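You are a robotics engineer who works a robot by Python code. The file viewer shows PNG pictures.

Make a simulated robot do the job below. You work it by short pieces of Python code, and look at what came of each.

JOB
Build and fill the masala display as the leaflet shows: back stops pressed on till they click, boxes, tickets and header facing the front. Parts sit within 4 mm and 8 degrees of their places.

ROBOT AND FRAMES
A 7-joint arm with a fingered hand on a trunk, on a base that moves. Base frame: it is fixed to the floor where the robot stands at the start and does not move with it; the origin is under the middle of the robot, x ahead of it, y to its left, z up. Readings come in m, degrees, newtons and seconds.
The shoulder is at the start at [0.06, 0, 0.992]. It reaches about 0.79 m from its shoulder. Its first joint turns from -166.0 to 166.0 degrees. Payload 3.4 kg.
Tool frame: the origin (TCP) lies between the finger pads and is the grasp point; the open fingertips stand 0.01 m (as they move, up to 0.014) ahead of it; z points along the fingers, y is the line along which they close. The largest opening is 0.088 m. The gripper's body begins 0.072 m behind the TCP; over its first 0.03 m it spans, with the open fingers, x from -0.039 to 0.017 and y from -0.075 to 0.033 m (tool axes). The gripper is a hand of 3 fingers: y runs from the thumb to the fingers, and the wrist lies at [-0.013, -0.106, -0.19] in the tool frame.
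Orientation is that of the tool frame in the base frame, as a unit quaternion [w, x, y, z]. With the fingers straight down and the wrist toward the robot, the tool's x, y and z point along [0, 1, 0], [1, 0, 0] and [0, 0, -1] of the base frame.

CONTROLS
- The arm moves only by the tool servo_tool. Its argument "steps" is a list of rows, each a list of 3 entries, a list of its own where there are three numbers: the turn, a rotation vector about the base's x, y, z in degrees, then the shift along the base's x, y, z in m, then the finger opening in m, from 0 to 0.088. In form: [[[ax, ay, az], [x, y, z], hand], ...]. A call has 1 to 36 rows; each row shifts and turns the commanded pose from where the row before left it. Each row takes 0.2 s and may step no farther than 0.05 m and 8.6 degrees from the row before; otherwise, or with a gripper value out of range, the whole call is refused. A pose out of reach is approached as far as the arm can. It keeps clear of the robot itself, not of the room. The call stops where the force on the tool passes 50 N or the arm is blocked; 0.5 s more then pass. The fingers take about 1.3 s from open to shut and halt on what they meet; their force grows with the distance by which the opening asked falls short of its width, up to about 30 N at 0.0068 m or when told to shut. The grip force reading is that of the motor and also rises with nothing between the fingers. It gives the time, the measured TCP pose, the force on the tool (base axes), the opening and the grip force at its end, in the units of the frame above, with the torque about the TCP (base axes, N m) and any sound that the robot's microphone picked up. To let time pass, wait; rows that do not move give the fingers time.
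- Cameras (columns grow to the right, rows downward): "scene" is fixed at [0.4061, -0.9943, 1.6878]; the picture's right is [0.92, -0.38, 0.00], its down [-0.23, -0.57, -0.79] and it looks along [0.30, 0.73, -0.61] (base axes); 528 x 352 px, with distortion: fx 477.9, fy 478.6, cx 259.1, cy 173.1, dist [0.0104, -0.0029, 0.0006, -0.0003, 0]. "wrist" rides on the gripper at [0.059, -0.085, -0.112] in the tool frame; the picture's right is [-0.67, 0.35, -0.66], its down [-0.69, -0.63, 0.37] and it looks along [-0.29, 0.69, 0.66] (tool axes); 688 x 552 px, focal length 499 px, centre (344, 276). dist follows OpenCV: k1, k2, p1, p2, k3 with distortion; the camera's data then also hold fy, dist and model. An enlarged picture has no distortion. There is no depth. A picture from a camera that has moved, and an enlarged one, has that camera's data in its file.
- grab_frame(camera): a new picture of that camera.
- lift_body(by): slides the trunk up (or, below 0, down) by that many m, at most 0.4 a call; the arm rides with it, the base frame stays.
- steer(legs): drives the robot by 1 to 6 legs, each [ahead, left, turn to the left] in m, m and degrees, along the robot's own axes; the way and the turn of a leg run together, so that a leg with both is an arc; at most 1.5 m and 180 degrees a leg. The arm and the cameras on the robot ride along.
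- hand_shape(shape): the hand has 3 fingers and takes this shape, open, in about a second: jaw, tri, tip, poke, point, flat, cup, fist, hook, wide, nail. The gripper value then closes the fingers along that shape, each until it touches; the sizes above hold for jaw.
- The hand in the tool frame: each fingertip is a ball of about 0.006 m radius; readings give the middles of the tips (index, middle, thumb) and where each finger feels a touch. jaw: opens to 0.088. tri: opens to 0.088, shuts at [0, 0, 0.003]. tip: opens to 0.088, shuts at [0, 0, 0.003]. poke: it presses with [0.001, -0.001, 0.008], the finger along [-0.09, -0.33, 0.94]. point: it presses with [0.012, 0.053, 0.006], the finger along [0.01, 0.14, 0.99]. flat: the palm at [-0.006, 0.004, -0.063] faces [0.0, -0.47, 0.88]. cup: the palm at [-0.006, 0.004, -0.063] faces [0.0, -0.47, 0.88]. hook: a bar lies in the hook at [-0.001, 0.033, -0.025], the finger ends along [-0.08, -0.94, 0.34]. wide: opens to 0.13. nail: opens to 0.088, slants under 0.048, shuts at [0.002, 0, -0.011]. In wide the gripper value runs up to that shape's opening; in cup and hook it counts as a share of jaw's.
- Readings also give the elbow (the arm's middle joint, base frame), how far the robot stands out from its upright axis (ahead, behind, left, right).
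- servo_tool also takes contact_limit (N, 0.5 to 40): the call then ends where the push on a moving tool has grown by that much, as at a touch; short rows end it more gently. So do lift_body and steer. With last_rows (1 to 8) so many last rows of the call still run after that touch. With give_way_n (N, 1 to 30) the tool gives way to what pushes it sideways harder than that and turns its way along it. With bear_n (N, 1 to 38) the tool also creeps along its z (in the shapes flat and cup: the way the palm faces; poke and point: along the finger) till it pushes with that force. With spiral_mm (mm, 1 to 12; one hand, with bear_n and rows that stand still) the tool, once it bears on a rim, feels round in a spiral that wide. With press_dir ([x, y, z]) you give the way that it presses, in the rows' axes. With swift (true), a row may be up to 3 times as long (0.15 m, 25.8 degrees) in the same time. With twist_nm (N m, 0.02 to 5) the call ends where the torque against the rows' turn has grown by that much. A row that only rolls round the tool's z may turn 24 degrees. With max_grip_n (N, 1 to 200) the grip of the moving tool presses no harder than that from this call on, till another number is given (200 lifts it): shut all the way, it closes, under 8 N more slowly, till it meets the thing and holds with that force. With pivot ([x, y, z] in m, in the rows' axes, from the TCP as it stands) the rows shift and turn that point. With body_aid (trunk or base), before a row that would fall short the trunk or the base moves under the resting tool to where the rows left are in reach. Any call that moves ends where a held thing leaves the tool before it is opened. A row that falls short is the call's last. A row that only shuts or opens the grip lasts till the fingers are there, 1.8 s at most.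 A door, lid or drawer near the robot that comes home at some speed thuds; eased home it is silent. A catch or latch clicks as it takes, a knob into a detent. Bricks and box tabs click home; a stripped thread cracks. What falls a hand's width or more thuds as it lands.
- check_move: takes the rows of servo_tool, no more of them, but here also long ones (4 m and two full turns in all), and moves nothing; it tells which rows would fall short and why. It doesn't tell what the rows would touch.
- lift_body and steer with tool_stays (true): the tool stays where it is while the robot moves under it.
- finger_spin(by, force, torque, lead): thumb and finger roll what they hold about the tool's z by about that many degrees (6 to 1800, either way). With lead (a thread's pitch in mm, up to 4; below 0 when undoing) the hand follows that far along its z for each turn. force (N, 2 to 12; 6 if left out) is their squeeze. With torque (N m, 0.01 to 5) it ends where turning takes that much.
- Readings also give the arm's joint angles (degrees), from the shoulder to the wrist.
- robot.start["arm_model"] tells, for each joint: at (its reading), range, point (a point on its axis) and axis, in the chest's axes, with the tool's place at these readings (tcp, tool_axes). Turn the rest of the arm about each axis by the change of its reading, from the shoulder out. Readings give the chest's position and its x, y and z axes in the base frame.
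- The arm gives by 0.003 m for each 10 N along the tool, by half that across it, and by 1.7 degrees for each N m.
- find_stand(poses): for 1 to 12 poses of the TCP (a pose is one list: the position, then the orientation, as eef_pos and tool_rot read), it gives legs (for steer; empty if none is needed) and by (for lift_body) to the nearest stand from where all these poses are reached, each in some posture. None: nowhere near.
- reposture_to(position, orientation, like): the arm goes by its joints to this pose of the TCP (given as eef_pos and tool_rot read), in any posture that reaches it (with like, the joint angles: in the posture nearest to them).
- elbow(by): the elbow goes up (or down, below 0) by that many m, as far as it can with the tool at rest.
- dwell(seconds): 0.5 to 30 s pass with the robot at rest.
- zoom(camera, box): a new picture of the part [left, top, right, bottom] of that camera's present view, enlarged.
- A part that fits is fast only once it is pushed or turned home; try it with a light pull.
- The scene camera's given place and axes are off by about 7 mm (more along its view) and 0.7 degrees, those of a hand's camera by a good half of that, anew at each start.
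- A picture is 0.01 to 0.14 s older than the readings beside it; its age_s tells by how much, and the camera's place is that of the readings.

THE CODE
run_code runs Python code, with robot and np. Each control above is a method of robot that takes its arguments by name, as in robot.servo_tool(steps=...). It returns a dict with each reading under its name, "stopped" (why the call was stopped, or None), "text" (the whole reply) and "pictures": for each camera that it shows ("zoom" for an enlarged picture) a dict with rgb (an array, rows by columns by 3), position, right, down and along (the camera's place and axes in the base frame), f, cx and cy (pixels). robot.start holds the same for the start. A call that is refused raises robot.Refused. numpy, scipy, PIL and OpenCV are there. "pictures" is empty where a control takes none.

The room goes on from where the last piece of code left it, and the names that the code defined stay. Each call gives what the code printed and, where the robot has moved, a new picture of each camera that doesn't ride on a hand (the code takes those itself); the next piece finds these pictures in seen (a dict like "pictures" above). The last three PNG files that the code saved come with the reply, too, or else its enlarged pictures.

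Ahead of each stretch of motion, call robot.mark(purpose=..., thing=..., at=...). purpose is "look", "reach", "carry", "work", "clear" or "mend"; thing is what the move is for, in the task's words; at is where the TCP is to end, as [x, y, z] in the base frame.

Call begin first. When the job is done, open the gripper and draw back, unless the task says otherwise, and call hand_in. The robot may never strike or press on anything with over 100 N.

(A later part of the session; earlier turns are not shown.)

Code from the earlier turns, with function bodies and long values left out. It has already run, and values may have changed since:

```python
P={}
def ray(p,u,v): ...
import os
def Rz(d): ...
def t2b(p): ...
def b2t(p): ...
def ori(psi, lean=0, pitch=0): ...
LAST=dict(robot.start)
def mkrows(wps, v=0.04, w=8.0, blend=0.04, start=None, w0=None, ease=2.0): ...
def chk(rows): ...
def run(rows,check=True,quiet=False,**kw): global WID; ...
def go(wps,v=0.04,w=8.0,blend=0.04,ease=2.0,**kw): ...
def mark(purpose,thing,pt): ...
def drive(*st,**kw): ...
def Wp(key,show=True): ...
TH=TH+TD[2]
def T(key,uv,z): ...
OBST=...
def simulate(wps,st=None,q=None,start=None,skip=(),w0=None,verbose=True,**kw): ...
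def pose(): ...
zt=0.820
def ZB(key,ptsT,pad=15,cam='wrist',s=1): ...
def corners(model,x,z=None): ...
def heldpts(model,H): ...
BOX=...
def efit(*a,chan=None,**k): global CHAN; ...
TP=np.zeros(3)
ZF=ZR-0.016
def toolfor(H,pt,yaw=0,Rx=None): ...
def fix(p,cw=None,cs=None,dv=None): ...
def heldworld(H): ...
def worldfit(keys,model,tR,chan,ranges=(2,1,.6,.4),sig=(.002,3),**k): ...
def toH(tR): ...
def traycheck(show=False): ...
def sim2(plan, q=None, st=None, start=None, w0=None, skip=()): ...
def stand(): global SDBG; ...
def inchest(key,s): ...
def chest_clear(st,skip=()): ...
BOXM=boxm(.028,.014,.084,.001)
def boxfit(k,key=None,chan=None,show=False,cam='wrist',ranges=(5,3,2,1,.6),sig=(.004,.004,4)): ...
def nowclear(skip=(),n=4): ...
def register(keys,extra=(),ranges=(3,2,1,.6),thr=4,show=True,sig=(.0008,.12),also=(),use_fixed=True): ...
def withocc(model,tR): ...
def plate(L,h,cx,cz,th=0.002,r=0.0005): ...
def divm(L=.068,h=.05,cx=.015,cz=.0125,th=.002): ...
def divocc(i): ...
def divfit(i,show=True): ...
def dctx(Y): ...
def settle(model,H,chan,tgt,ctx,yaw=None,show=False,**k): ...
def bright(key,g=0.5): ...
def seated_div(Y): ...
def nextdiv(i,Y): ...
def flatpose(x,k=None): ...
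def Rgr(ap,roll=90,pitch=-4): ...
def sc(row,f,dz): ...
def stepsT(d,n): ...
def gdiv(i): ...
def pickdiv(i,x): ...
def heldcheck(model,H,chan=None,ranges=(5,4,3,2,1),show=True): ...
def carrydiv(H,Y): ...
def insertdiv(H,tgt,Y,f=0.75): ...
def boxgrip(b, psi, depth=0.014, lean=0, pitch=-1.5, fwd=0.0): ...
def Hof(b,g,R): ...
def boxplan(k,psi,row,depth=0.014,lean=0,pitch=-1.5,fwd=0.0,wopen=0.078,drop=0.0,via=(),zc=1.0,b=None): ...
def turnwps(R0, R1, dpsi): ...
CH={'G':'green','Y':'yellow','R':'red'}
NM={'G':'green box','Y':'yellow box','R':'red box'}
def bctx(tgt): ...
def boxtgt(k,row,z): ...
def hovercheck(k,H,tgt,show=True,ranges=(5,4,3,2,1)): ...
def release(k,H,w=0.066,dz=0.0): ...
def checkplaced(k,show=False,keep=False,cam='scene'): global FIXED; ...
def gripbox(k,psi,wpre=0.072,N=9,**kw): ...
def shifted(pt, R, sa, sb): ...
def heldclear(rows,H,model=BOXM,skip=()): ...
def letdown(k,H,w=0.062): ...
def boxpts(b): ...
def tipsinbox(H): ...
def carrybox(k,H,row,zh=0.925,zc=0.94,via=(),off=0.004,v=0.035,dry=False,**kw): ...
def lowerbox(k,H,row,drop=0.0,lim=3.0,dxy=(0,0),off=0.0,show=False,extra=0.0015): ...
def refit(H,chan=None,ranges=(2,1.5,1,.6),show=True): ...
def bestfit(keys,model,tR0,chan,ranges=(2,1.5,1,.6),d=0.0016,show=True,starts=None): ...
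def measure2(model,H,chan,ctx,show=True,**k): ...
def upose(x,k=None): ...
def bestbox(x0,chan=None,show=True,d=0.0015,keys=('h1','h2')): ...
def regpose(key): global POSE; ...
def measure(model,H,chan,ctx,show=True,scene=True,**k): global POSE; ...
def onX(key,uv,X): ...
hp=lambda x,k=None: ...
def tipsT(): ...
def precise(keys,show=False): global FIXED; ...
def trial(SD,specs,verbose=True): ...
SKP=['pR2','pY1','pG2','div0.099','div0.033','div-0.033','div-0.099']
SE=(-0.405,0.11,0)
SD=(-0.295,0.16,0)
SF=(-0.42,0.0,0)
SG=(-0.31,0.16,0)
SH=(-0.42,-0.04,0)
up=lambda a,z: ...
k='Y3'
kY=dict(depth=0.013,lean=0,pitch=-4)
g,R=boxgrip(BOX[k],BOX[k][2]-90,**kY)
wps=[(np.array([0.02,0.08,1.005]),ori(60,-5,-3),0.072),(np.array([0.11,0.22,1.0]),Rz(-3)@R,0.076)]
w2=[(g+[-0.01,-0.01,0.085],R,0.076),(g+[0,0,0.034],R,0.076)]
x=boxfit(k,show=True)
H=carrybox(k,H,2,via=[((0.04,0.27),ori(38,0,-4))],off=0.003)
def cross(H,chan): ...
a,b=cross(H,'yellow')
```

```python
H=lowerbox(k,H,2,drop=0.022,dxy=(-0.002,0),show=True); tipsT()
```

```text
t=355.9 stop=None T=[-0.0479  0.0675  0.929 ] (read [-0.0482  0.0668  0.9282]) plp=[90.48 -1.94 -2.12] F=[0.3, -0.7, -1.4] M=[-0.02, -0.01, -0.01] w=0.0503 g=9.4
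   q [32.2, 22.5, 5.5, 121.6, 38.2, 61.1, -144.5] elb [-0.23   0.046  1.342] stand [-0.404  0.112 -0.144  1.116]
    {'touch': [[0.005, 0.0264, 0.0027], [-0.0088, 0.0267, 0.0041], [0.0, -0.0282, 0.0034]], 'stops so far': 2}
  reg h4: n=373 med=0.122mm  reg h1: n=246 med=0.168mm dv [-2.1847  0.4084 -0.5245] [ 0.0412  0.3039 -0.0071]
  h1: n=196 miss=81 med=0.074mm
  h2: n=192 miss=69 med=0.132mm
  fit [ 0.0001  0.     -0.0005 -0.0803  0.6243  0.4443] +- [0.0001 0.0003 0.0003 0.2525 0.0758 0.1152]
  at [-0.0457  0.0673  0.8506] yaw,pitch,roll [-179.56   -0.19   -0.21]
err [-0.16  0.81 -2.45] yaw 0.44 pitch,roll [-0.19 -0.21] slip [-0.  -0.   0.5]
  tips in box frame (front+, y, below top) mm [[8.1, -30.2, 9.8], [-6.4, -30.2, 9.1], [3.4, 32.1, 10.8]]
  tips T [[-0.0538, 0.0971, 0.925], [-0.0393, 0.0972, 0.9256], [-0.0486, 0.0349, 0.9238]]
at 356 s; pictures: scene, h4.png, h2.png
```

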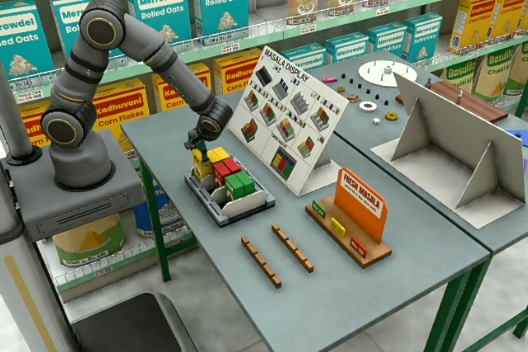

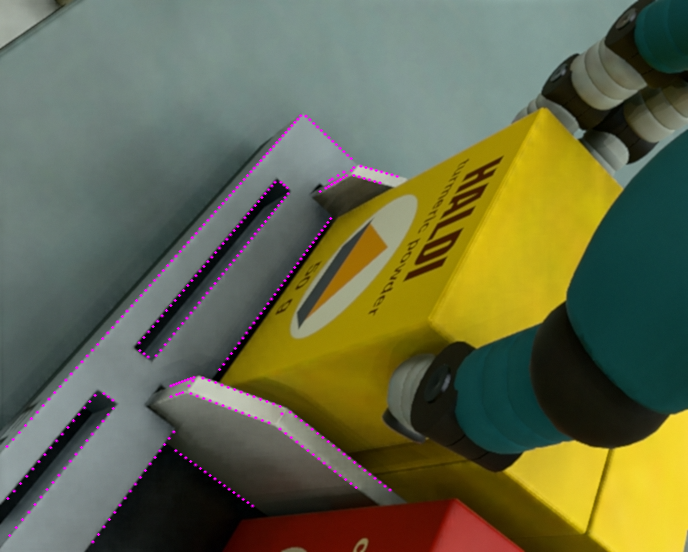

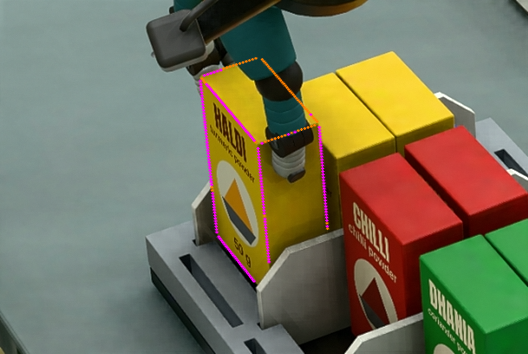

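```python
run(stepsT([0.0021,0,0],1)+stepsT([0,0,-0.0195],5),check=False,contact_limit=3)
H=hovercheck(k,H,boxtgt(k,2,ZF),ranges=(2,1.5,1)); os.remove('h4.png'); os.remove('h1.png')
```

```text
t=357.4 stop=None T=[-0.0465  0.0675  0.9081] (read [-0.0461  0.0682  0.9091]) plp=[90.41 -1.93 -2.21] F=[0.0, 1.0, 1.6] M=[-0.01, -0.03, 0.03] w=0.0503 g=8.7
   q [32.4, 26.2, 5.7, 120.8, 38.8, 58.7, -146.3] elb [-0.22   0.036  1.334] stand [-0.405  0.113 -0.144  1.117]
    {'touch': [[0.0056, 0.0273, 0.0033], [-0.009, 0.0274, 0.0037], [-0.0007, -0.028, 0.0031]], 'stops so far': 2}
  reg h4: n=379 med=0.116mm  reg h1: n=286 med=0.155mm dv [ 0.0338  0.8527 -1.549 ] [ 0.0255  0.18   -0.019 ]
  h1: n=131 miss=78 med=0.062mm
  h2: n=140 miss=62 med=0.145mm
  fit [ 0.0001 -0.0002  0.0016  0.6885 -0.3175  0.3484] +- [0.0002 0.0007 0.0004 0.4068 0.1452 0.1566]
  at [-0.0431  0.0666  0.8331] yaw,pitch,roll [-179.23    0.16   -0.83]
err [0.48 0.16 2.03] yaw 0.77 pitch,roll [ 0.16 -0.83] slip [-0.2 -0.1 -1.6]
at 357 s; pictures: scene, h2.png
```

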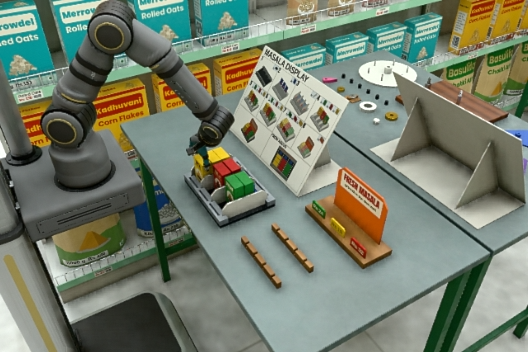

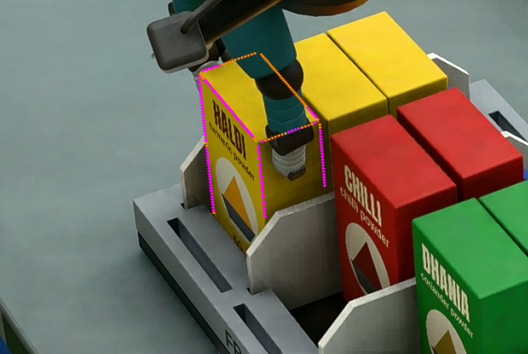

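```python
release(k,H,0.064,0.0005)
k='G3'; kG=dict(depth=0.013,lean=0,pitch=-2,fwd=0.001); g,R=boxgrip(BOX[k],BOX[k][2]-90,**kG); p=b2t(pose()[0])
a2,R2_=shifted(up(g,1.01)+[-0.015,0,0],R,stand(),SD)
wps=[(np.r_[p[0]-0.002,p[1],0.97],None,0.064),(np.array([0.05,0.27,1.01]),ori(40,0,-3),0.074),(a2,R2_,0.076)]
w2=[(g+[0,0,0.034],R,0.076)]
sim2([('arm',wps,['pY3','pR2','pY1']),('base',SD),('arm',w2+[(g,R,0.072)],['G3'])],skip=['table','tray'])
mark('reach',NM['G'],g); go(wps,blend=0.025)
checkplaced('Y3',True); checkplaced('R2')
print(chest_clear((*SD,stand()[3])))
drive(SD)
go(w2); nowclear()
x=boxfit(k,show=True); print(x)
Wp('w')
```

```text
15 rows; q [-43.  50. -26.  62.   8.  34.  19.] margin 19 elb [-0.17  0.25  1.26] [(0.024, 'thumb', 'div0.033'), (0.027, 'fingers', 'div0.099'), (0.033, 'fingers', 'pY2'), (0.041, 'thumb', 'pR1'), (0.043, 'thumb', 'pY2'), (0.05, 'fingers', 'leaflet')]
drive -> [0.333 0.43  1.01 ] (0.06, 'fingers', 'leaflet') chest (0.047, 'div0.099') base 0.055
5 rows; q [-40.  65. -24.  58.  10.  24.  21.] margin 53 elb [-0.03  0.31  1.2 ] [(0.045, 'thumb', 'R3'), (0.049, 'fingers', 'R3'), (0.049, 'palm', 'R3'), (0.059, 'wrist', 'leaflet'), (0.076, 'palm', 'leaflet'), (0.076, 'wrist', 'R3')]
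t=362.9 stop=None T=[0.2226 0.3812 1.0107] (read [0.223  0.382  1.0104]) plp=[ 7.   -0.08 -2.14] F=[0.1, -0.2, 0.2] M=[0.02, 0.01, -0.04] w=0.0758 g=0.1
   q [-43.3, 49.4, -26.9, 63.3, 8.9, 33.7, 18.8] elb [-0.174  0.247  1.264] stand [-0.404  0.113 -0.144  1.117]
    {'stops so far': 2}
  pY3: n=186 miss=15 med=0.150mm
  fit [ -0.0428   0.0681 181.1323] +- [0.0001 0.0002 0.2043]
  pR2: n=178 miss=7 med=0.108mm
  fit [ -0.015    0.0018 180.5274] +- [0.0001 0.0002 0.1771]
[(0.046, 'tray'), (0.047, 'div0.099'), (0.048, 'div0.033')]
t=364.4 stop=None T=[0.3308 0.4309 1.012 ] (read [0.3303 0.4313 1.0099]) plp=[ 7.22 -0.12 -2.14] F=[-0.2, 0.5, 0.2] M=[0.01, 0.01, 0.01] w=0.0758 g=0.1
   q [-43.2, 49.4, -26.8, 63.3, 8.9, 33.7, 18.7] elb [-0.067  0.296  1.266] stand [-0.296  0.16  -0.03   1.118]
    {'stops so far': 2}
t=365.8 stop=None T=[0.3462 0.4302 0.9276] (read [0.3478 0.4301 0.9261]) plp=[ 7.22 -0.08 -2.26] F=[0.2, -0.2, 0.1] M=[-0.02, -0.01, -0.02] w=0.0758 g=0.1
   q [-40.0, 60.9, -24.5, 58.6, 10.1, 26.7, 19.7] elb [-0.042  0.304  1.219] stand [-0.296  0.16  -0.027  1.118]
    {'stops so far': 2}
clear [(0.017, 'thumb', 'G3'), (0.019, 'fingers', 'G3'), (0.05, 'thumb', 'R3'), (0.054, 'fingers', 'R3')]
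  bG3: n=277 miss=44 med=0.111mm
  fit [ 0.3493  0.4269 97.4686] +- [0.0001 0.     0.0868]
[ 0.3493  0.4269 97.4686]
at 366 s; pictures: scene, pY3.png, bG3.png, w.png
```

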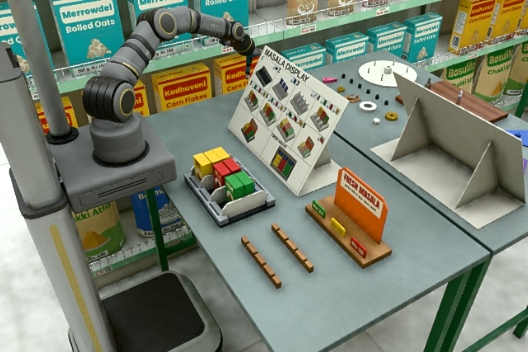

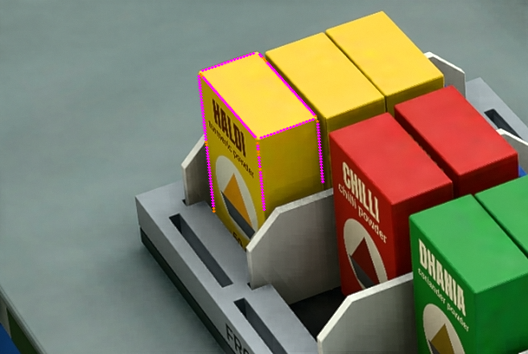

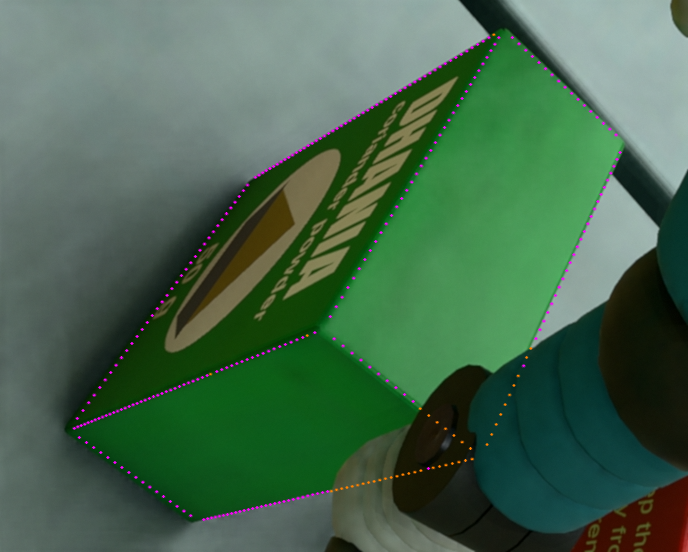

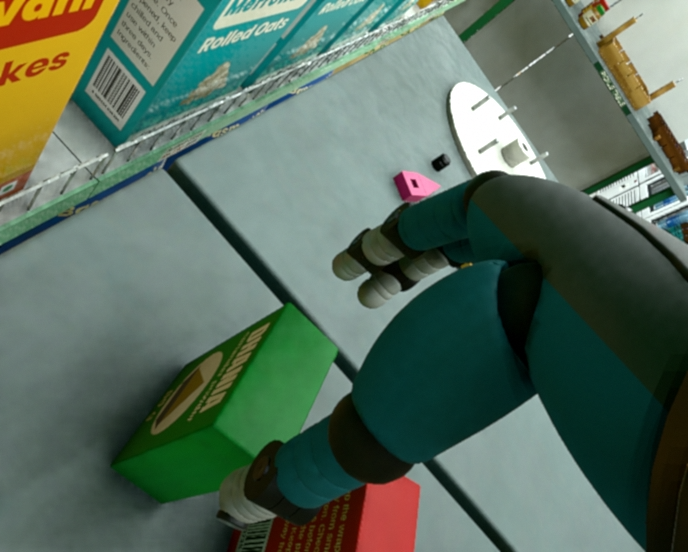

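```python
def gripbox(k,psi,wpre=0.072,N=9,**kw):
    g,R=boxgrip(BOX[k],psi,**kw)
    mark('reach',NM[k[0]],g)
    rows=mkrows([(g,R,wpre)],v=0.016,ease=1)+[[[0,0,0],[0,0,0],wpre],[[0,0,0],[0,0,0],0.0]]
    run(rows,max_grip_n=N); print('  tips',LAST['fingertips'],'touch',LAST.get('touch'))
    H=toH((t2b([BOX[k][0],BOX[k][1],zt]),Rz(TH+BOX[k][2])))
    ZB('h1',heldpts(BOXM,H),pad=25)
    H=toH(worldfit(['h1'],BOXM,heldworld(H),CH[k[0]],ranges=(4,3,2,1),show=True)); tipsinbox(H)
    OBST.pop(k,None); return H
H=gripbox(k,BOX[k][2]-90,**kG)
tgt=boxtgt(k,2,0.945)-[0.003,0,0]; pt,R2=toolfor(H,tgt,180+TP[2]); p,R=pose(); p=b2t(p)
a3,R3_=shifted(pt,R2,stand(),SF)
wps=[(up(p,1.01),R,0),(np.array([0.17,0.39,1.02]),ori(18,0,-2),0),(a3,R3_,0)]
sim2([('arm',[(a,b,0.054) for a,b,c in wps]),('base',SF),('arm',[(pt-[0,0,0.114],R2,0.054)])],w0=0.054,skip=['table','tray'])
rows=mkrows(wps,v=0.035,blend=0.04,ease=2.5); heldclear(rows,H,skip=['table']); print(chk(rows)[1][:100])
```

```text
t=368.4 stop=None T=[0.3492 0.4293 0.8933] (read [0.3503 0.429  0.8927]) plp=[ 7.22  0.21 -1.75] F=[0.1, 0.4, -1.1] M=[0.01, 0.02, 0.02] w=0.0519 g=8.7
   q [-38.8, 65.6, -23.6, 56.4, 10.5, 24.5, 20.1] elb [-0.034  0.307  1.198] stand [-0.296  0.16  -0.027  1.118]
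    {'mean force': [0.14, 0.11, -0.14], 'touch': [[0.0042, 0.0284, 0.0023], [-0.0095, 0.0275, 0.0025], [0.0001, -0.0275, 0.003]], 'stops so far': 2}
  tips [[0.0054, 0.0314, 0.0046], [-0.0097, 0.0323, 0.0024], [-0.0003, -0.0318, 0.0023]] touch [[0.0042, 0.0284, 0.0023], [-0.0095, 0.0275, 0.0025], [0.0001, -0.0275, 0.003]]
  h1: n=236 miss=85 med=0.148mm
  fit [ 0.0007  0.0011  0.0003  0.2163  0.7839 -1.025 ] +- [0.0003 0.0001 0.0006 0.1249 0.2768 0.1762]
  at [0.3501 0.4279 0.8203] yaw,pitch,roll [96.44 -0.42  0.7 ]
  tips in box frame (front+, y, below top) mm [[7.9, -29.9, 14.3], [-7.2, -30.9, 12.0], [1.3, 33.3, 14.7]]
19 rows; q [   6.   16.  -25.  111.   40.   81. -139.] margin 18 elb [-0.13  0.13  1.36] [(0.043, 'fingers', 'R3'), (0.044, 'thumb', 'R3'), (0.057, 'palm', 'R3'), (0.057, 'wrist', 'leaflet'), (0.065, 'fingers', 'rib1'), (0.07, 'fingers', 'leaflet')]
drive -> [-0.049 -0.067  1.018] (0.09, 'thumb', 'pG2') chest (0.048, 'div0.099') base 0.055
5 rows; q [  10.   33.  -22.  114.   49.   70. -153.] margin 19 elb [-0.19 -0.04  1.32] [(0.004, 'fingers', 'pR2'), (0.006, 'fingers', 'pG2'), (0.01, 'thumb', 'div-0.099'), (0.013, 'fingers', 'div-0.033'), (0.016, 'thumb', 'pG2'), (0.034, 'fingers', 'pG1')]
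held [(0.031, 'R3'), (0.041, 'leaflet'), (0.045, 'pY2'), (0.052, 'stopL'), (0.053, 'rib1'), (0.056, 'pR1')]
every row is in reach
fingertips at the last pose, as now bent (base frame): [[0.751, 0.134, 1.015],
at 368 s; pictures: scene, h1.png
```

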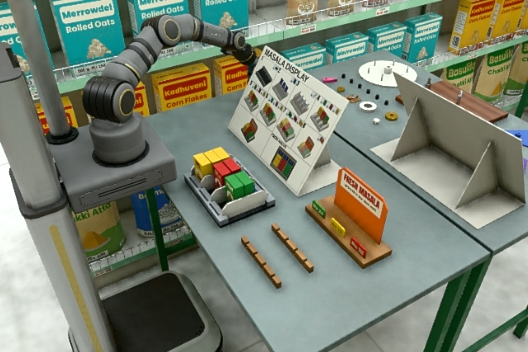

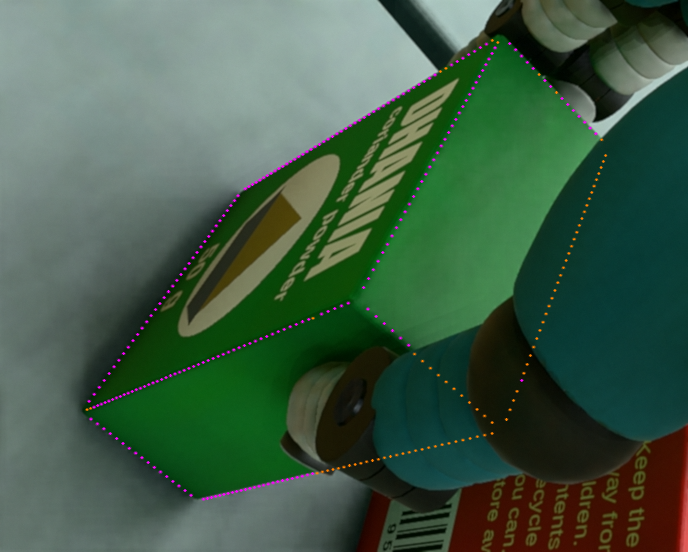

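```python
mark('carry',NM['G'],pt-[-0.003,0,0.114])
run(rows); drive(SF); print(LAST.get('touch'))
tgt=boxtgt(k,2,0.925)-[0.003,0,0]; pt,R2=toolfor(H,tgt,180+TP[2])
print(b2t(pose()[0])-pt)
go([(pt,R2,0)],v=0.012,ease=1)
H=hovercheck(k,H,tgt); tipsinbox(H); a,b=cross(H,'green')
```

```text
t=373.8 stop=None T=[0.0747 0.093  1.0164] (read [0.0755 0.0926 1.0161]) plp=[90.79 -0.35 -2.35] F=[1.0, -0.2, -0.9] M=[-0.01, -0.02, 0.04] w=0.0505 g=9.1
   q [9.6, 16.2, -21.3, 111.4, 39.0, 80.5, -138.3] elb [-0.134  0.131  1.362] stand [-0.296  0.159 -0.03   1.118]
    {'touch': [[0.0048, 0.0276, 0.0026], [-0.009, 0.0279, 0.0025], [-0.0008, -0.0282, 0.0031]], 'stops so far': 2}
t=375.5 stop=None T=[-0.0451 -0.0706  1.0167] (read [-0.0464 -0.0706  1.0174]) plp=[90.35 -0.25 -2.43] F=[-0.3, -0.1, -1.0] M=[-0.01, 0.0, 0.04] w=0.0505 g=9.1
   q [9.7, 16.2, -21.3, 111.4, 39.0, 80.6, -138.3] elb [-0.258 -0.035  1.36 ] stand [-0.417 -0.003 -0.41   1.118]
    {'touch': [[0.0047, 0.028, 0.0035], [-0.0089, 0.0276, 0.0038], [0.0004, -0.0276, 0.0025]], 'stops so far': 2}
[[0.0047, 0.028, 0.0035], [-0.0089, 0.0276, 0.0038], [0.0004, -0.0276, 0.0025]]
[ 0.0035 -0.0034  0.0187]
t=376.4 stop=None T=[-0.049  -0.0668  1.0005] (read [-0.0484 -0.0669  0.9986]) plp=[90.91 -0.31 -2.37] F=[-0.3, 0.0, -0.2] M=[-0.02, 0.04, 0.02] w=0.0505 g=9.2
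   q [9.7, 17.7, -20.7, 113.1, 39.7, 78.2, -140.4] elb [-0.252 -0.033  1.355] stand [-0.417 -0.003 -0.412  1.118]
    {'touch': [[0.0052, 0.0279, 0.0026], [-0.0096, 0.0282, 0.003], [0.0005, -0.0269, 0.0024]], 'stops so far': 2}
  reg h4: n=776 med=0.099mm  reg h1: n=383 med=0.106mm dv [-2.4892  1.2285  0.8753] [ 0.0349  0.2001 -0.0749]
  h1: n=232 miss=89 med=0.197mm
  h2: n=238 miss=83 med=0.270mm
  fit [ 0.001  -0.0005  0.0006  0.5992 -0.7891 -0.4059] +- [0.0001 0.0003 0.0003 0.171  0.0996 0.1412]
  at [-0.0459 -0.0663  0.9259] yaw,pitch,roll [179.69   1.12  -0.54]
err [ 0.66 -0.77  0.91] yaw -0.31 pitch,roll [ 1.12 -0.54] slip [-0.9 -0.6 -0.7]
  tips in box frame (front+, y, below top) mm [[8.0, -31.0, 15.1], [-7.1, -32.1, 13.0], [1.1, 32.7, 14.8]]
  h1: n=224 miss=97 med=0.084mm
  fit [-0.0008  0.0001 -0.0006 -0.3762  0.5489 -0.424 ] +- [0.0001 0.0002 0.0004 0.2356 0.0779 0.1055]
  at [-0.0466 -0.0661  0.9253] yaw,pitch,roll [179.27   0.52  -0.25]
  h2: n=237 miss=84 med=0.077mm
  fit [-0.001  -0.0034  0.0029 -0.5796  0.6795 -0.6683] +- [0.0005 0.0016 0.0014 0.328  0.0981 0.1174]
  at [-0.0474 -0.0696  0.9288] yaw,pitch,roll [179.03   0.36  -0.06]
at 376 s; pictures: scene, h4.png, h1.png, h2.png
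```

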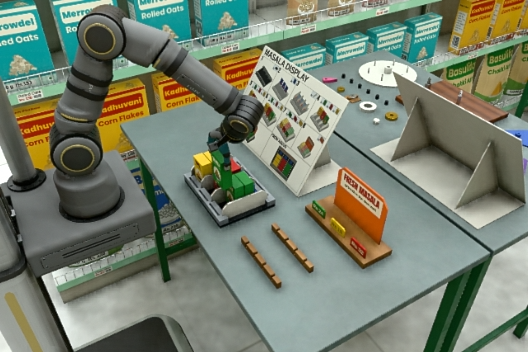

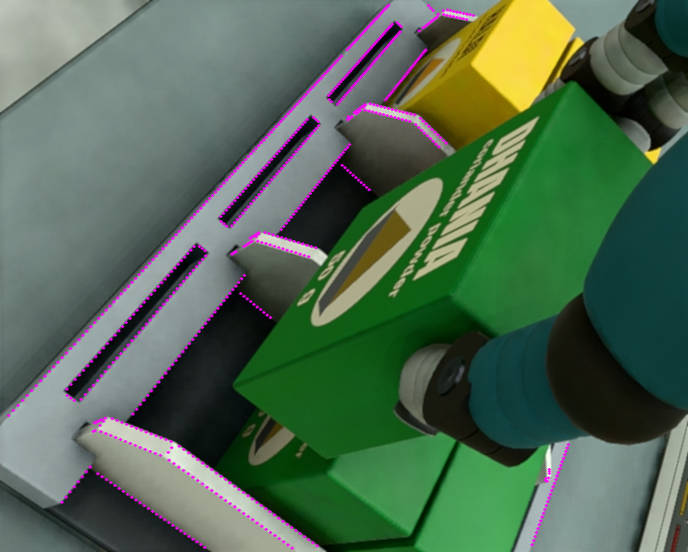

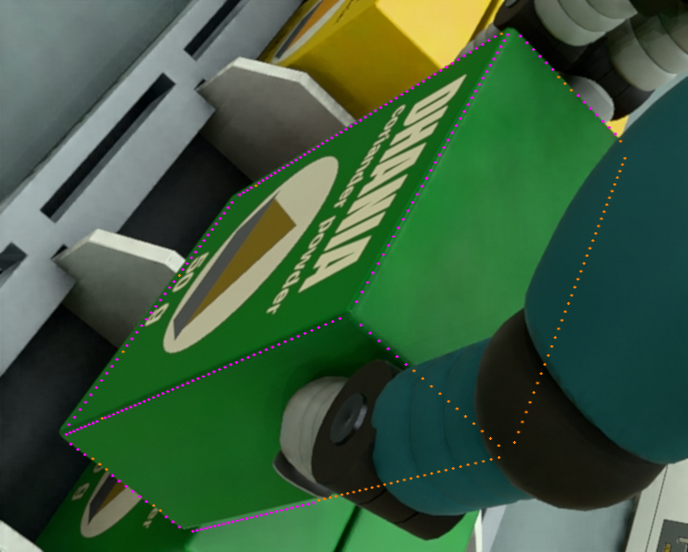

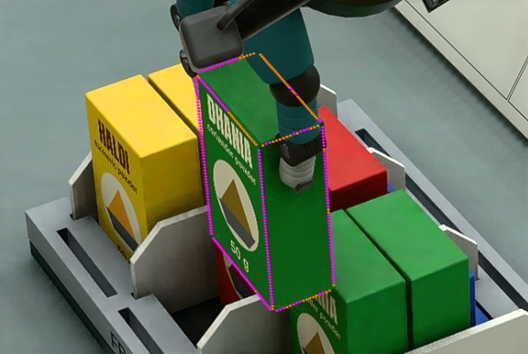

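```python
H=toH(a)
H=lowerbox(k,H,2,drop=0.022,dxy=(-0.0015,-0.0005),show=True); tipsT()
```

```text
t=380.0 stop=None T=[-0.0469 -0.0678  0.9274] (read [-0.0462 -0.069   0.9271]) plp=[91.41  0.38 -2.33] F=[-0.3, 0.1, -0.3] M=[0.03, -0.01, 0.0] w=0.0505 g=9.3
   q [12.0, 28.8, -18.1, 113.6, 44.0, 70.5, -148.5] elb [-0.207 -0.048  1.327] stand [-0.417 -0.003 -0.412  1.118]
    {'touch': [[0.0045, 0.0285, 0.0032], [-0.0089, 0.0285, 0.0029], [0.0005, -0.0286, 0.0028]], 'stops so far': 2}
  reg h4: n=605 med=0.113mm  reg h1: n=361 med=0.146mm dv [-2.4729  0.9541  0.8752] [-0.0327  0.0962  0.0069]
  h1: n=187 miss=79 med=0.136mm
  h2: n=172 miss=88 med=0.158mm
  fit [ 0.     -0.0012  0.0009 -0.1857 -0.0824  0.3708] +- [0.0001 0.0006 0.0005 0.2604 0.0912 0.1357]
  at [-0.046  -0.0685  0.853 ] yaw,pitch,roll [-179.88   -0.21    0.11]
err [-0.98 -2.46 -0.12] yaw 0.12 pitch,roll [-0.21  0.11] slip [ 0.2 -1.1 -0.9]
  tips in box frame (front+, y, below top) mm [[7.8, -31.2, 15.3], [-7.3, -32.4, 13.1], [0.9, 32.4, 15.4]]
  tips T [[-0.0536, -0.0371, 0.9217], [-0.0385, -0.036, 0.9239], [-0.0466, -0.1008, 0.9217]]
at 380 s; pictures: scene, h4.png, h2.png
```

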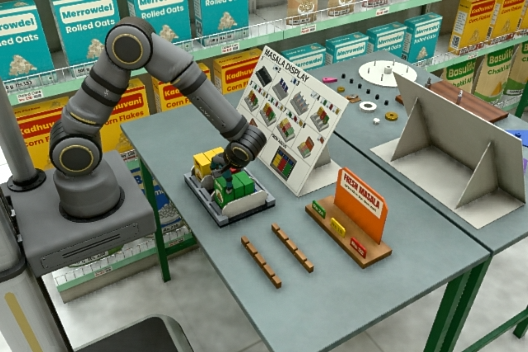

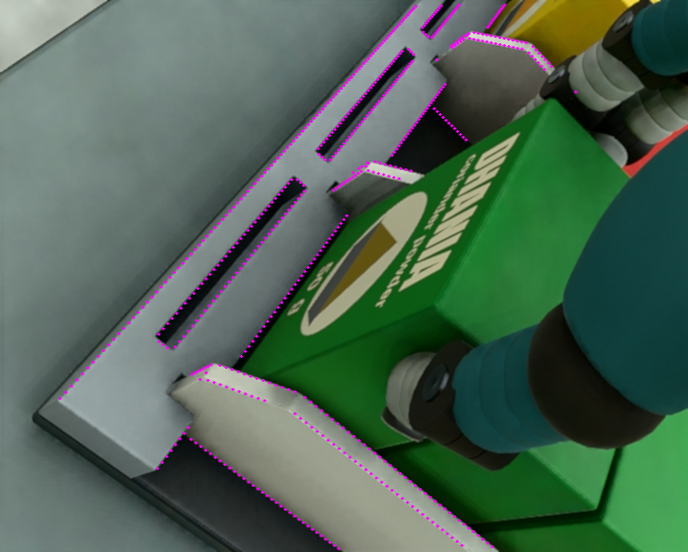

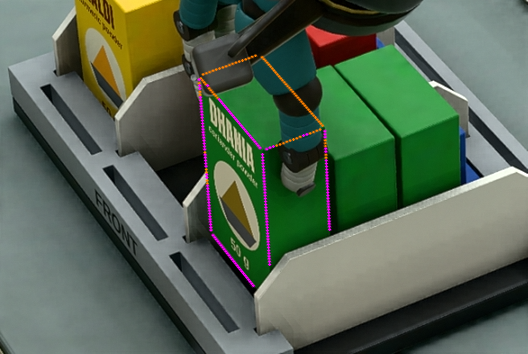

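```python
run(stepsT([0.002,0.0021,0],1)+stepsT([0,0,-0.0215],5),check=False,contact_limit=3)
H=hovercheck(k,H,boxtgt(k,2,ZF),ranges=(2,1.5,1)); os.remove('h1.png'); tipsT()
```

```text
t=381.6 stop=None T=[-0.0456 -0.0651  0.9057] (read [-0.046  -0.0642  0.905 ]) plp=[91.36  0.43 -2.3 ] F=[0.0, -0.7, -0.3] M=[0.03, -0.01, 0.01] w=0.0505 g=8.7
   q [12.5, 32.1, -16.8, 113.4, 45.7, 68.0, -150.4] elb [-0.198 -0.052  1.324] stand [-0.417 -0.003 -0.412  1.118]
    {'touch': [[0.0052, 0.0276, 0.0032], [-0.0093, 0.0281, 0.0031], [0.0001, -0.0283, 0.0031]], 'stops so far': 2}
  reg h4: n=629 med=0.123mm  reg h1: n=346 med=0.148mm dv [-1.0914  0.8914  0.9141] [-0.0137  0.0919  0.0003]
  h1: n=130 miss=82 med=0.127mm
  h2: n=107 miss=97 med=0.124mm
  fit [ 0.0001 -0.0003  0.0005  0.1054 -0.1547 -0.0497] +- [0.0004 0.0014 0.0008 0.5622 0.1816 0.1762]
  at [-0.0439 -0.0655  0.8327] yaw,pitch,roll [-179.96   -0.09    0.05]
err [-0.36  0.03  1.54] yaw 0.04 pitch,roll [-0.09  0.05] slip [-0.1 -0.3 -0.6]
  tips T [[-0.0515, -0.0338, 0.9009], [-0.0364, -0.0327, 0.903], [-0.0445, -0.0974, 0.9008]]
at 382 s; pictures: scene, h4.png, h2.png
```

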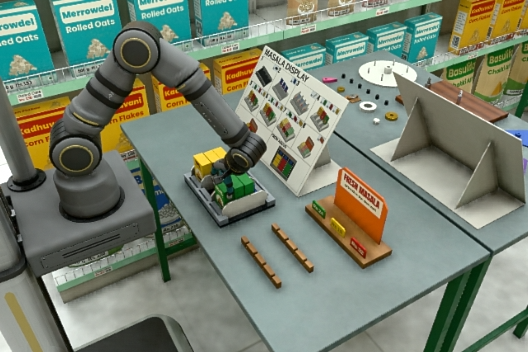

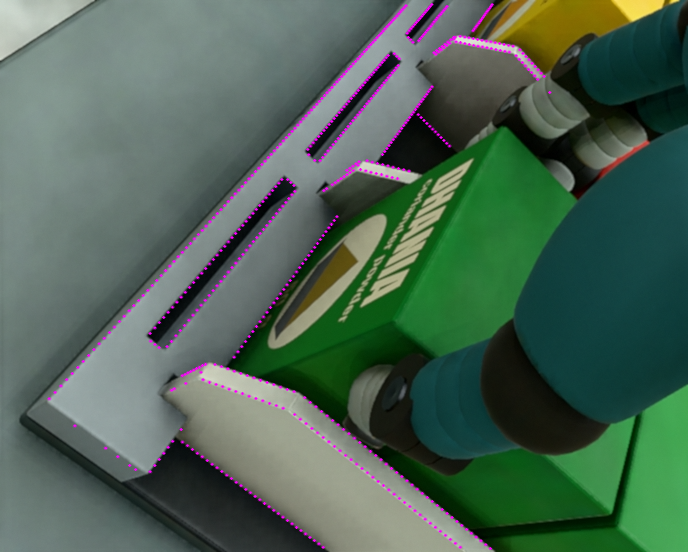

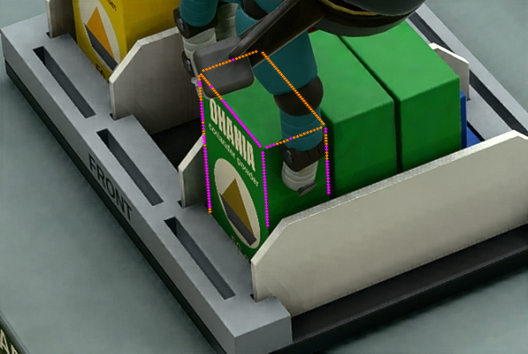

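```python
release(k,H,0.063,0.001)
k='R3'; kR=dict(depth=0.007,lean=-12,pitch=-0.5); g,R=boxgrip(BOX[k],16,**kR); p=b2t(pose()[0])
a4,R4_=shifted(np.array([0.19,0.385,1.0]),R,stand(),SG)
wps=[(np.r_[p[0]-0.004,p[1],0.97],None,0.063),(np.array([0.02,0.08,1.0]),ori(60,-6,-1),0.07),(a4,R4_,0.074)]
sim2([('arm',wps,['pG3','pR2','pG2']),('base',SG)],skip=['table','tray'])
mark('reach',NM['R'],g); go(wps,blend=0.025)
checkplaced('G3',True); checkplaced('R2')
drive(SG); nowclear()
Wp('w')
```

```text
14 rows; q [-76.  31. -50. 105.   4.  20.  14.] margin 21 elb [-0.29  0.13  1.33] [(0.02, 'thumb', 'div-0.099'), (0.023, 'fingers', 'div-0.033'), (0.031, 'fingers', 'pR1'), (0.033, 'fingers', 'pG1'), (0.041, 'thumb', 'pG1'), (0.056, 'palm', 'pG1')]
drive -> [0.19  0.385 1.   ] (0.046, 'fingers', 'leaflet') chest (0.062, 'div0.099') base 0.055
t=386.8 stop=None T=[0.0833 0.2158 0.9995] (read [0.0834 0.2183 0.9992]) plp=[ 16.17 -12.51  -0.33] F=[-0.7, -0.1, 0.3] M=[-0.01, 0.0, 0.01] w=0.074 g=0.0
   q [-75.4, 30.5, -50.1, 105.5, 4.0, 20.2, 12.4] elb [-0.292  0.138  1.329] stand [-0.418 -0.004 -0.41   1.118]
    {'stops so far': 2}
  pG3: n=185 miss=16 med=0.112mm
  fit [ -0.0427  -0.0643 180.7352] +- [0.0001 0.0002 0.1942]
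  pR2: n=140 miss=8 med=0.124mm
  fit [ -0.0149   0.0016 180.8094] +- [0.0001 0.0003 0.2635]
t=388.7 stop=None T=[0.1917 0.3907 1.0001] (read [0.1925 0.3922 0.9996]) plp=[ 16.63 -12.52  -0.48] F=[-0.2, 0.6, -0.4] M=[0.0, 0.01, 0.02] w=0.074 g=0.1
   q [-75.6, 30.4, -50.3, 105.8, 4.0, 20.2, 12.5] elb [-0.183  0.305  1.33 ] stand [-0.307  0.167  0.04   1.117]
    {'stops so far': 2}
clear [(0.08, 'fingers', 'leaflet'), (0.101, 'palm', 'leaflet'), (0.105, 'thumb', 'leaflet'), (0.109, 'fingers', 'R3')]
at 389 s; pictures: scene, pG3.png, w.png
```

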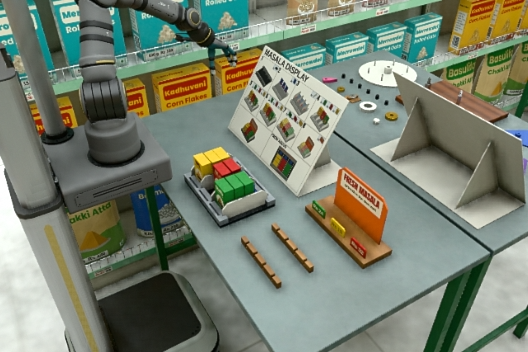

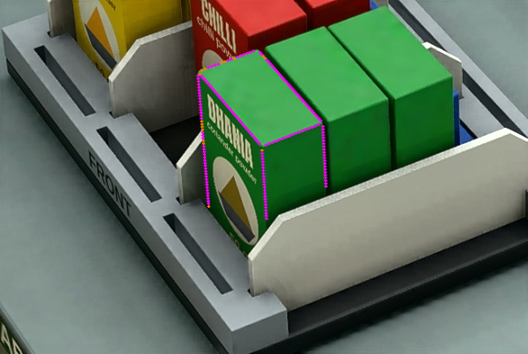

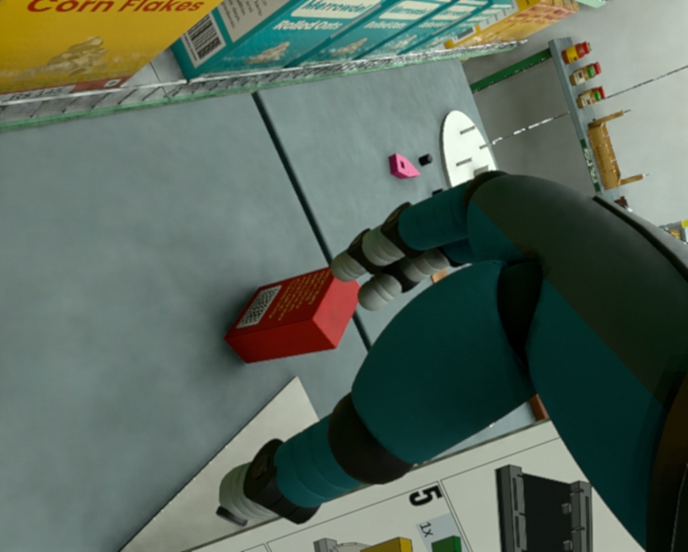

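```python
def onleaf(key,uv):
    o,d=ray(fix(P[key]),*uv); a=b2t(o); b=b2t(o+d)-a; n=np.array([1,0,-0.149/0.2645]); s=(np.array([0.157,0,0.82])-a)@n/(b@n); return a+b*s
for uv in [(550,420),(410,469),(270,520),(185,551)]: print(onleaf('w',uv))
print('base',T('w',(297,376),0.823),T('w',(120,551),0.823))
x=boxfit(k,show=True); print(x)
for lean in (-6,-9,-12,-15):
    g,R=boxgrip(BOX[k],BOX[k][2]+90-360,0.007,lean,-0.5); print(lean)
    simulate([(np.array([0.27,0.385,0.98]),R,0.074),(g+[0,0.005,0.05],R,0.074),(g,R,0.072)],skip=['table','R3'],blend=0.02)
```

```text
[0.2761 0.3044 1.0314]
[0.2436 0.3049 0.9737]
[0.2085 0.3044 0.9114]
[0.1858 0.304  0.8711]
base [0.3489 0.3042 0.823 ] [0.1786 0.3051 0.823 ]
  bR3: n=270 miss=51 med=0.107mm
  fit [  0.3352   0.3597 287.5931] +- [0.0001 0.     0.0961]
[  0.3352   0.3597 287.5931]
-6
8 rows; q [-31.  56. -19.  71.  20.  18. -11.] margin 43 elb [-0.04  0.28  1.23] [(-0.004, 'wrist', 'leaflet'), (0.016, 'palm', 'leaflet'), (0.037, 'fore', 'leaflet'), (0.041, 'thumb', 'leaflet'), (0.068, 'fingers', 'leaflet'), (0.077, 'cam', 'leaflet')]
-9
8 rows; q [-35.  57. -23.  70.  17.  18.  -7.] margin 43 elb [-0.04  0.29  1.23] [(0.003, 'wrist', 'leaflet'), (0.021, 'palm', 'leaflet'), (0.043, 'fore', 'leaflet'), (0.045, 'thumb', 'leaflet'), (0.071, 'fingers', 'leaflet'), (0.082, 'cam', 'leaflet')]
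-12
8 rows; q [-38.  58. -26.  70.  15.  19.  -4.] margin 43 elb [-0.05  0.3   1.23] [(0.01, 'wrist', 'leaflet'), (0.026, 'palm', 'leaflet'), (0.049, 'thumb', 'leaflet'), (0.05, 'fore', 'leaflet'), (0.074, 'fingers', 'leaflet'), (0.087, 'cam', 'leaflet')]
-15
8 rows; q [-41.  60. -30.  70.  13.  19.  -1.] margin 43 elb [-0.05  0.31  1.22] [(0.017, 'wrist', 'leaflet'), (0.031, 'palm', 'leaflet'), (0.051, 'thumb', 'leaflet'), (0.057, 'fore', 'leaflet'), (0.078, 'fingers', 'leaflet'), (0.092, 'cam', 'leaflet')]
at 389 s; pictures: bR3.png
```

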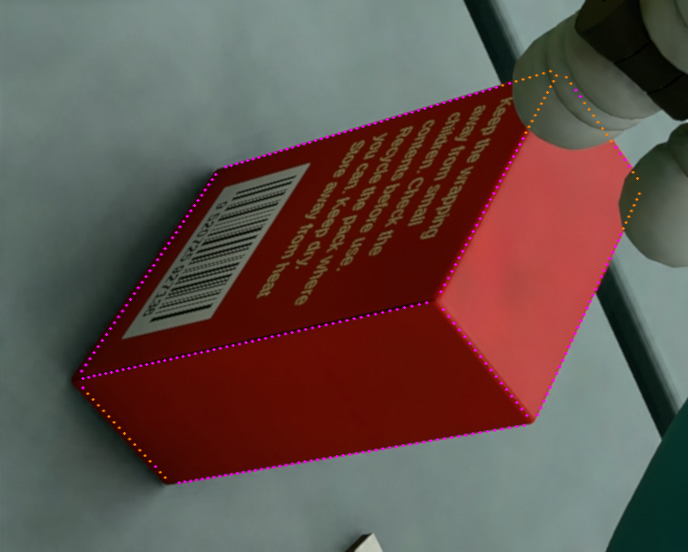

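```python
kR=dict(depth=0.0075,lean=-13,pitch=-0.7)
g,R=boxgrip(BOX[k],BOX[k][2]+90-360-0.8,**kR)
mark('reach',NM['R'],g)
go([(np.array([0.28,0.385,0.975]),R,0.074),(g+[0,0.004,0.05],R,0.074),(g+[0,0.002,0.022],R,0.074)],v=0.028,blend=0.02); nowclear(['R3'])
x=boxfit(k,show=True); print(x)
bp=lambda x,k=None:(t2b([x[0],x[1],zt+x[3]]),Rz(TH+x[2]))
x4=efit(['bR3'],BOXM,bp,np.r_[x,0],[.002,.002,2,.003],ranges=(2,1,.6),chan='red',show=True)
ZB('hd',np.array([[0.15,0.28,0.95],[0.35,0.4,1.15],[0.15,0.4,0.95],[0.35,0.28,1.15]]),3,cam='scene',s=2)
```

```text
t=391.7 stop=None T=[0.3352 0.3631 0.9196] (read [0.3349 0.3648 0.9197]) plp=[ 17.13 -13.04  -0.57] F=[0.0, 0.7, -1.2] M=[-0.01, -0.03, -0.01] w=0.074 g=0.2
   q [-39.3, 56.5, -28.0, 69.7, 12.9, 21.5, -1.4] elb [-0.058  0.3    1.236] stand [-0.307  0.166  0.042  1.117]
    {'stops so far': 2}
clear [(0.015, 'wrist', 'leaflet'), (0.027, 'palm', 'leaflet'), (0.051, 'thumb', 'leaflet'), (0.062, 'fore', 'leaflet')]
  bR3: n=277 miss=44 med=0.060mm
  fit [  0.3343   0.3598 287.7446] +- [0.0001 0.     0.0841]
[  0.3343   0.3598 287.7446]
  bR3: n=275 miss=46 med=0.053mm
  fit [  0.3344   0.3597 287.7922  -0.0002] +- [0.0001 0.0001 0.0895 0.0002]
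at 392 s; pictures: scene, bR3.png, hd.png
```

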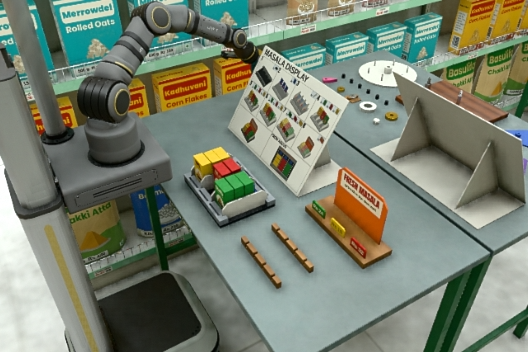

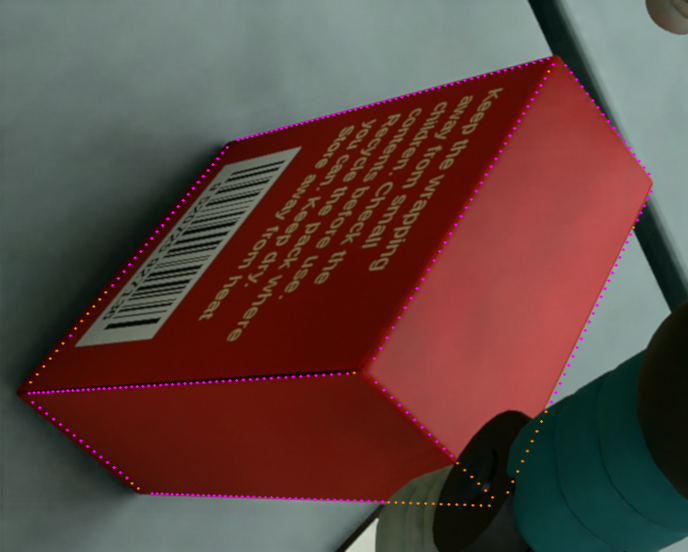

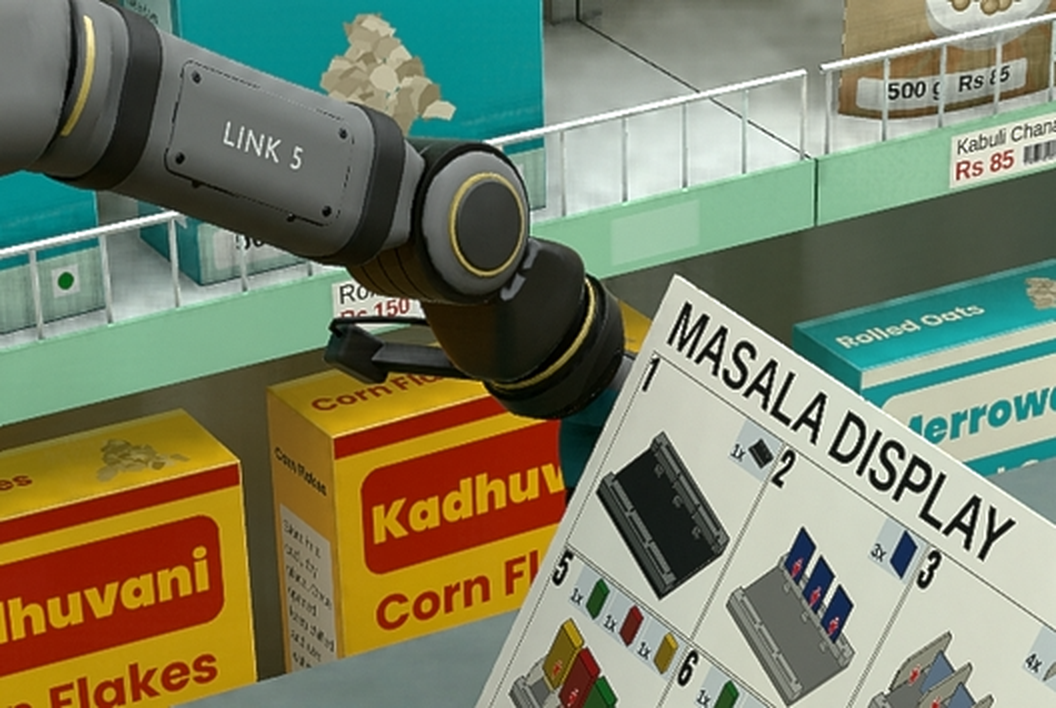

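```python
g,R=boxgrip(BOX[k],BOX[k][2]+90-360,**kR)
run(mkrows([(g,R,0.068)],v=0.005,ease=0.5),contact_limit=4); nowclear(['R3'])
ZB('bR3',corners(BOXM,BOX[k]),pad=15)
x4=efit(['bR3'],BOXM,bp,np.r_[BOX[k],0],[.002,.002,2,.003],ranges=(3,2,1,.6),chan='red',show=True)
H=toH(bp(x4)); tipsinbox(H)
```

```text
t=393.2 stop=None T=[0.3316 0.3638 0.898 ] (read [0.3311 0.3642 0.8989]) plp=[ 17.64 -13.12  -0.48] F=[-0.2, -0.4, 0.6] M=[-0.01, 0.0, -0.02] w=0.0699 g=0.1
   q [-38.9, 58.4, -27.0, 70.5, 13.1, 18.8, -1.5] elb [-0.056  0.305  1.227] stand [-0.307  0.166  0.042  1.117]
    {'stops so far': 2}
clear [(0.014, 'wrist', 'leaflet'), (0.029, 'palm', 'leaflet'), (0.053, 'thumb', 'leaflet'), (0.054, 'fore', 'leaflet')]
  bR3: n=246 miss=75 med=0.100mm
  fit [  0.3323   0.3609 287.1722   0.0004] +- [0.0002 0.0001 0.0997 0.0002]
  tips in box frame (front+, y, below top) mm [[-7.0, 40.0, 11.5], [7.4, 40.6, 6.8], [-2.7, -40.3, 9.9]]
at 393 s; pictures: scene, bR3.png
```

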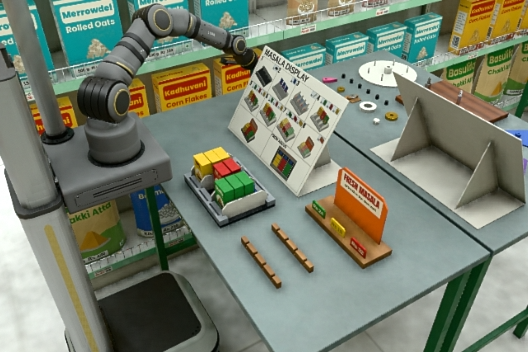

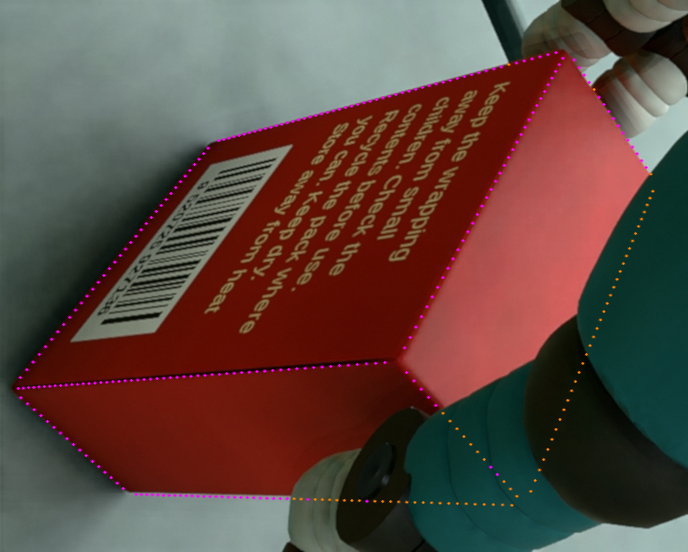

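```python
BOX[k]=tuple(x4[:3])
run([[[0,0,0],[0,0,0.001],0.0699],[[0,0,0],[0,0,0],0.0699],[[0,0,0],[0,0,0],0.0]],max_grip_n=9); print(LAST['fingertips'],LAST.get('touch'))
H=toH(bp(x4)); ZB('h1',heldpts(BOXM,H),pad=25)
H=toH(worldfit(['h1'],BOXM,heldworld(H),'red',ranges=(4,3,2,1),show=True)); tipsinbox(H); OBST.pop(k,None)
tgt=boxtgt(k,2,0.94)-[0.003,0,0]; pt,R2=toolfor(H,tgt,180+TP[2]); p,R=pose(); p=b2t(p)
a5,R5_=shifted(pt,R2,stand(),SH)
wps=[(np.r_[p[0],p[1]+0.012,0.935],R,0),(np.array([0.17,0.385,0.965]),R,0),(np.array([0.09,0.29,1.0]),ori(-40,-13,-0.5),0),(a5,R5_,0)]
sim2([('arm',[(a,b,0.054) for a,b,c in wps]),('base',SH),('arm',[(pt-[0,0,0.093],R2,0.054)],SKP+['pY3','pG3'])],w0=0.054,skip=['table','tray'])
rows=mkrows(wps,v=0.03,w=7,blend=0.03,ease=3); heldclear(rows,H,skip=['table']); print(chk(rows)[1][:100],a5)
```

```text
t=395.0 stop=None T=[0.3317 0.3638 0.9003] (read [0.3332 0.3634 0.9007]) plp=[ 17.61 -13.01  -0.51] F=[-0.1, -0.1, -1.0] M=[0.02, 0.02, 0.0] w=0.0538 g=9.1
   q [-38.8, 58.2, -27.0, 70.4, 13.0, 18.9, -1.6] elb [-0.054  0.301  1.229] stand [-0.307  0.166  0.042  1.117]
    {'mean force': [0.04, 0.05, 0.12], 'touch': [[0.0054, 0.0257, 0.0041], [-0.0087, 0.0252, 0.0043], [0.0002, -0.0301, 0.0032]], 'stops so far': 2}
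[[0.0053, 0.0313, 0.0045], [-0.0091, 0.0297, 0.0039], [-0.001, -0.0349, 0.0029]] [[0.0054, 0.0257, 0.0041], [-0.0087, 0.0252, 0.0043], [0.0002, -0.0301, 0.0032]]
  h1: n=258 miss=63 med=0.114mm
  fit [-0.002  -0.0003 -0.0003  0.336   0.961  -0.4889] +- [0.0002 0.0001 0.0004 0.1344 0.2427 0.1678]
  at [0.3302 0.361  0.8201] yaw,pitch,roll [-73.32   0.72  -0.72]
  tips in box frame (front+, y, below top) mm [[-7.9, 32.6, 8.8], [6.0, 31.1, 4.8], [-1.0, -33.6, 7.1]]
21 rows; q [-87.  57. -87. 109.  18.  79.  76.] margin 29 elb [-0.2   0.38  1.26] [(0.018, 'wrist', 'leaflet'), (0.031, 'palm', 'leaflet'), (0.054, 'thumb', 'leaflet'), (0.059, 'fingers', 'leaflet'), (0.062, 'fore', 'leaflet'), (0.081, 'fingers', 'rib1')]
drive -> [-0.043 -0.001  1.02 ] (0.093, 'fingers', 'pR2') chest (0.059, 'div0.099') base 0.048
5 rows; q [-82.  64. -74. 112.  26.  69.  79.] margin 35 elb [-0.29  0.19  1.22] [(0.034, 'fingers', 'pG1'), (0.035, 'fingers', 'pR1'), (0.04, 'thumb', 'pR1'), (0.041, 'thumb', 'pY2'), (0.067, 'fingers', 'stopM'), (0.067, 'fingers', 'stopR')]
held [(0.037, 'leaflet'), (0.089, 'pY2'), (0.089, 'rib1'), (0.097, 'div0.099'), (0.098, 'stopL'), (0.101, 'pY1')]
every row is in reach
fingertips at the last pose, as now bent (base frame): [[0.748, 0.184, 1.016], [0.0693 0.2058 1.0202]
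at 395 s; pictures: scene, h1.png
```

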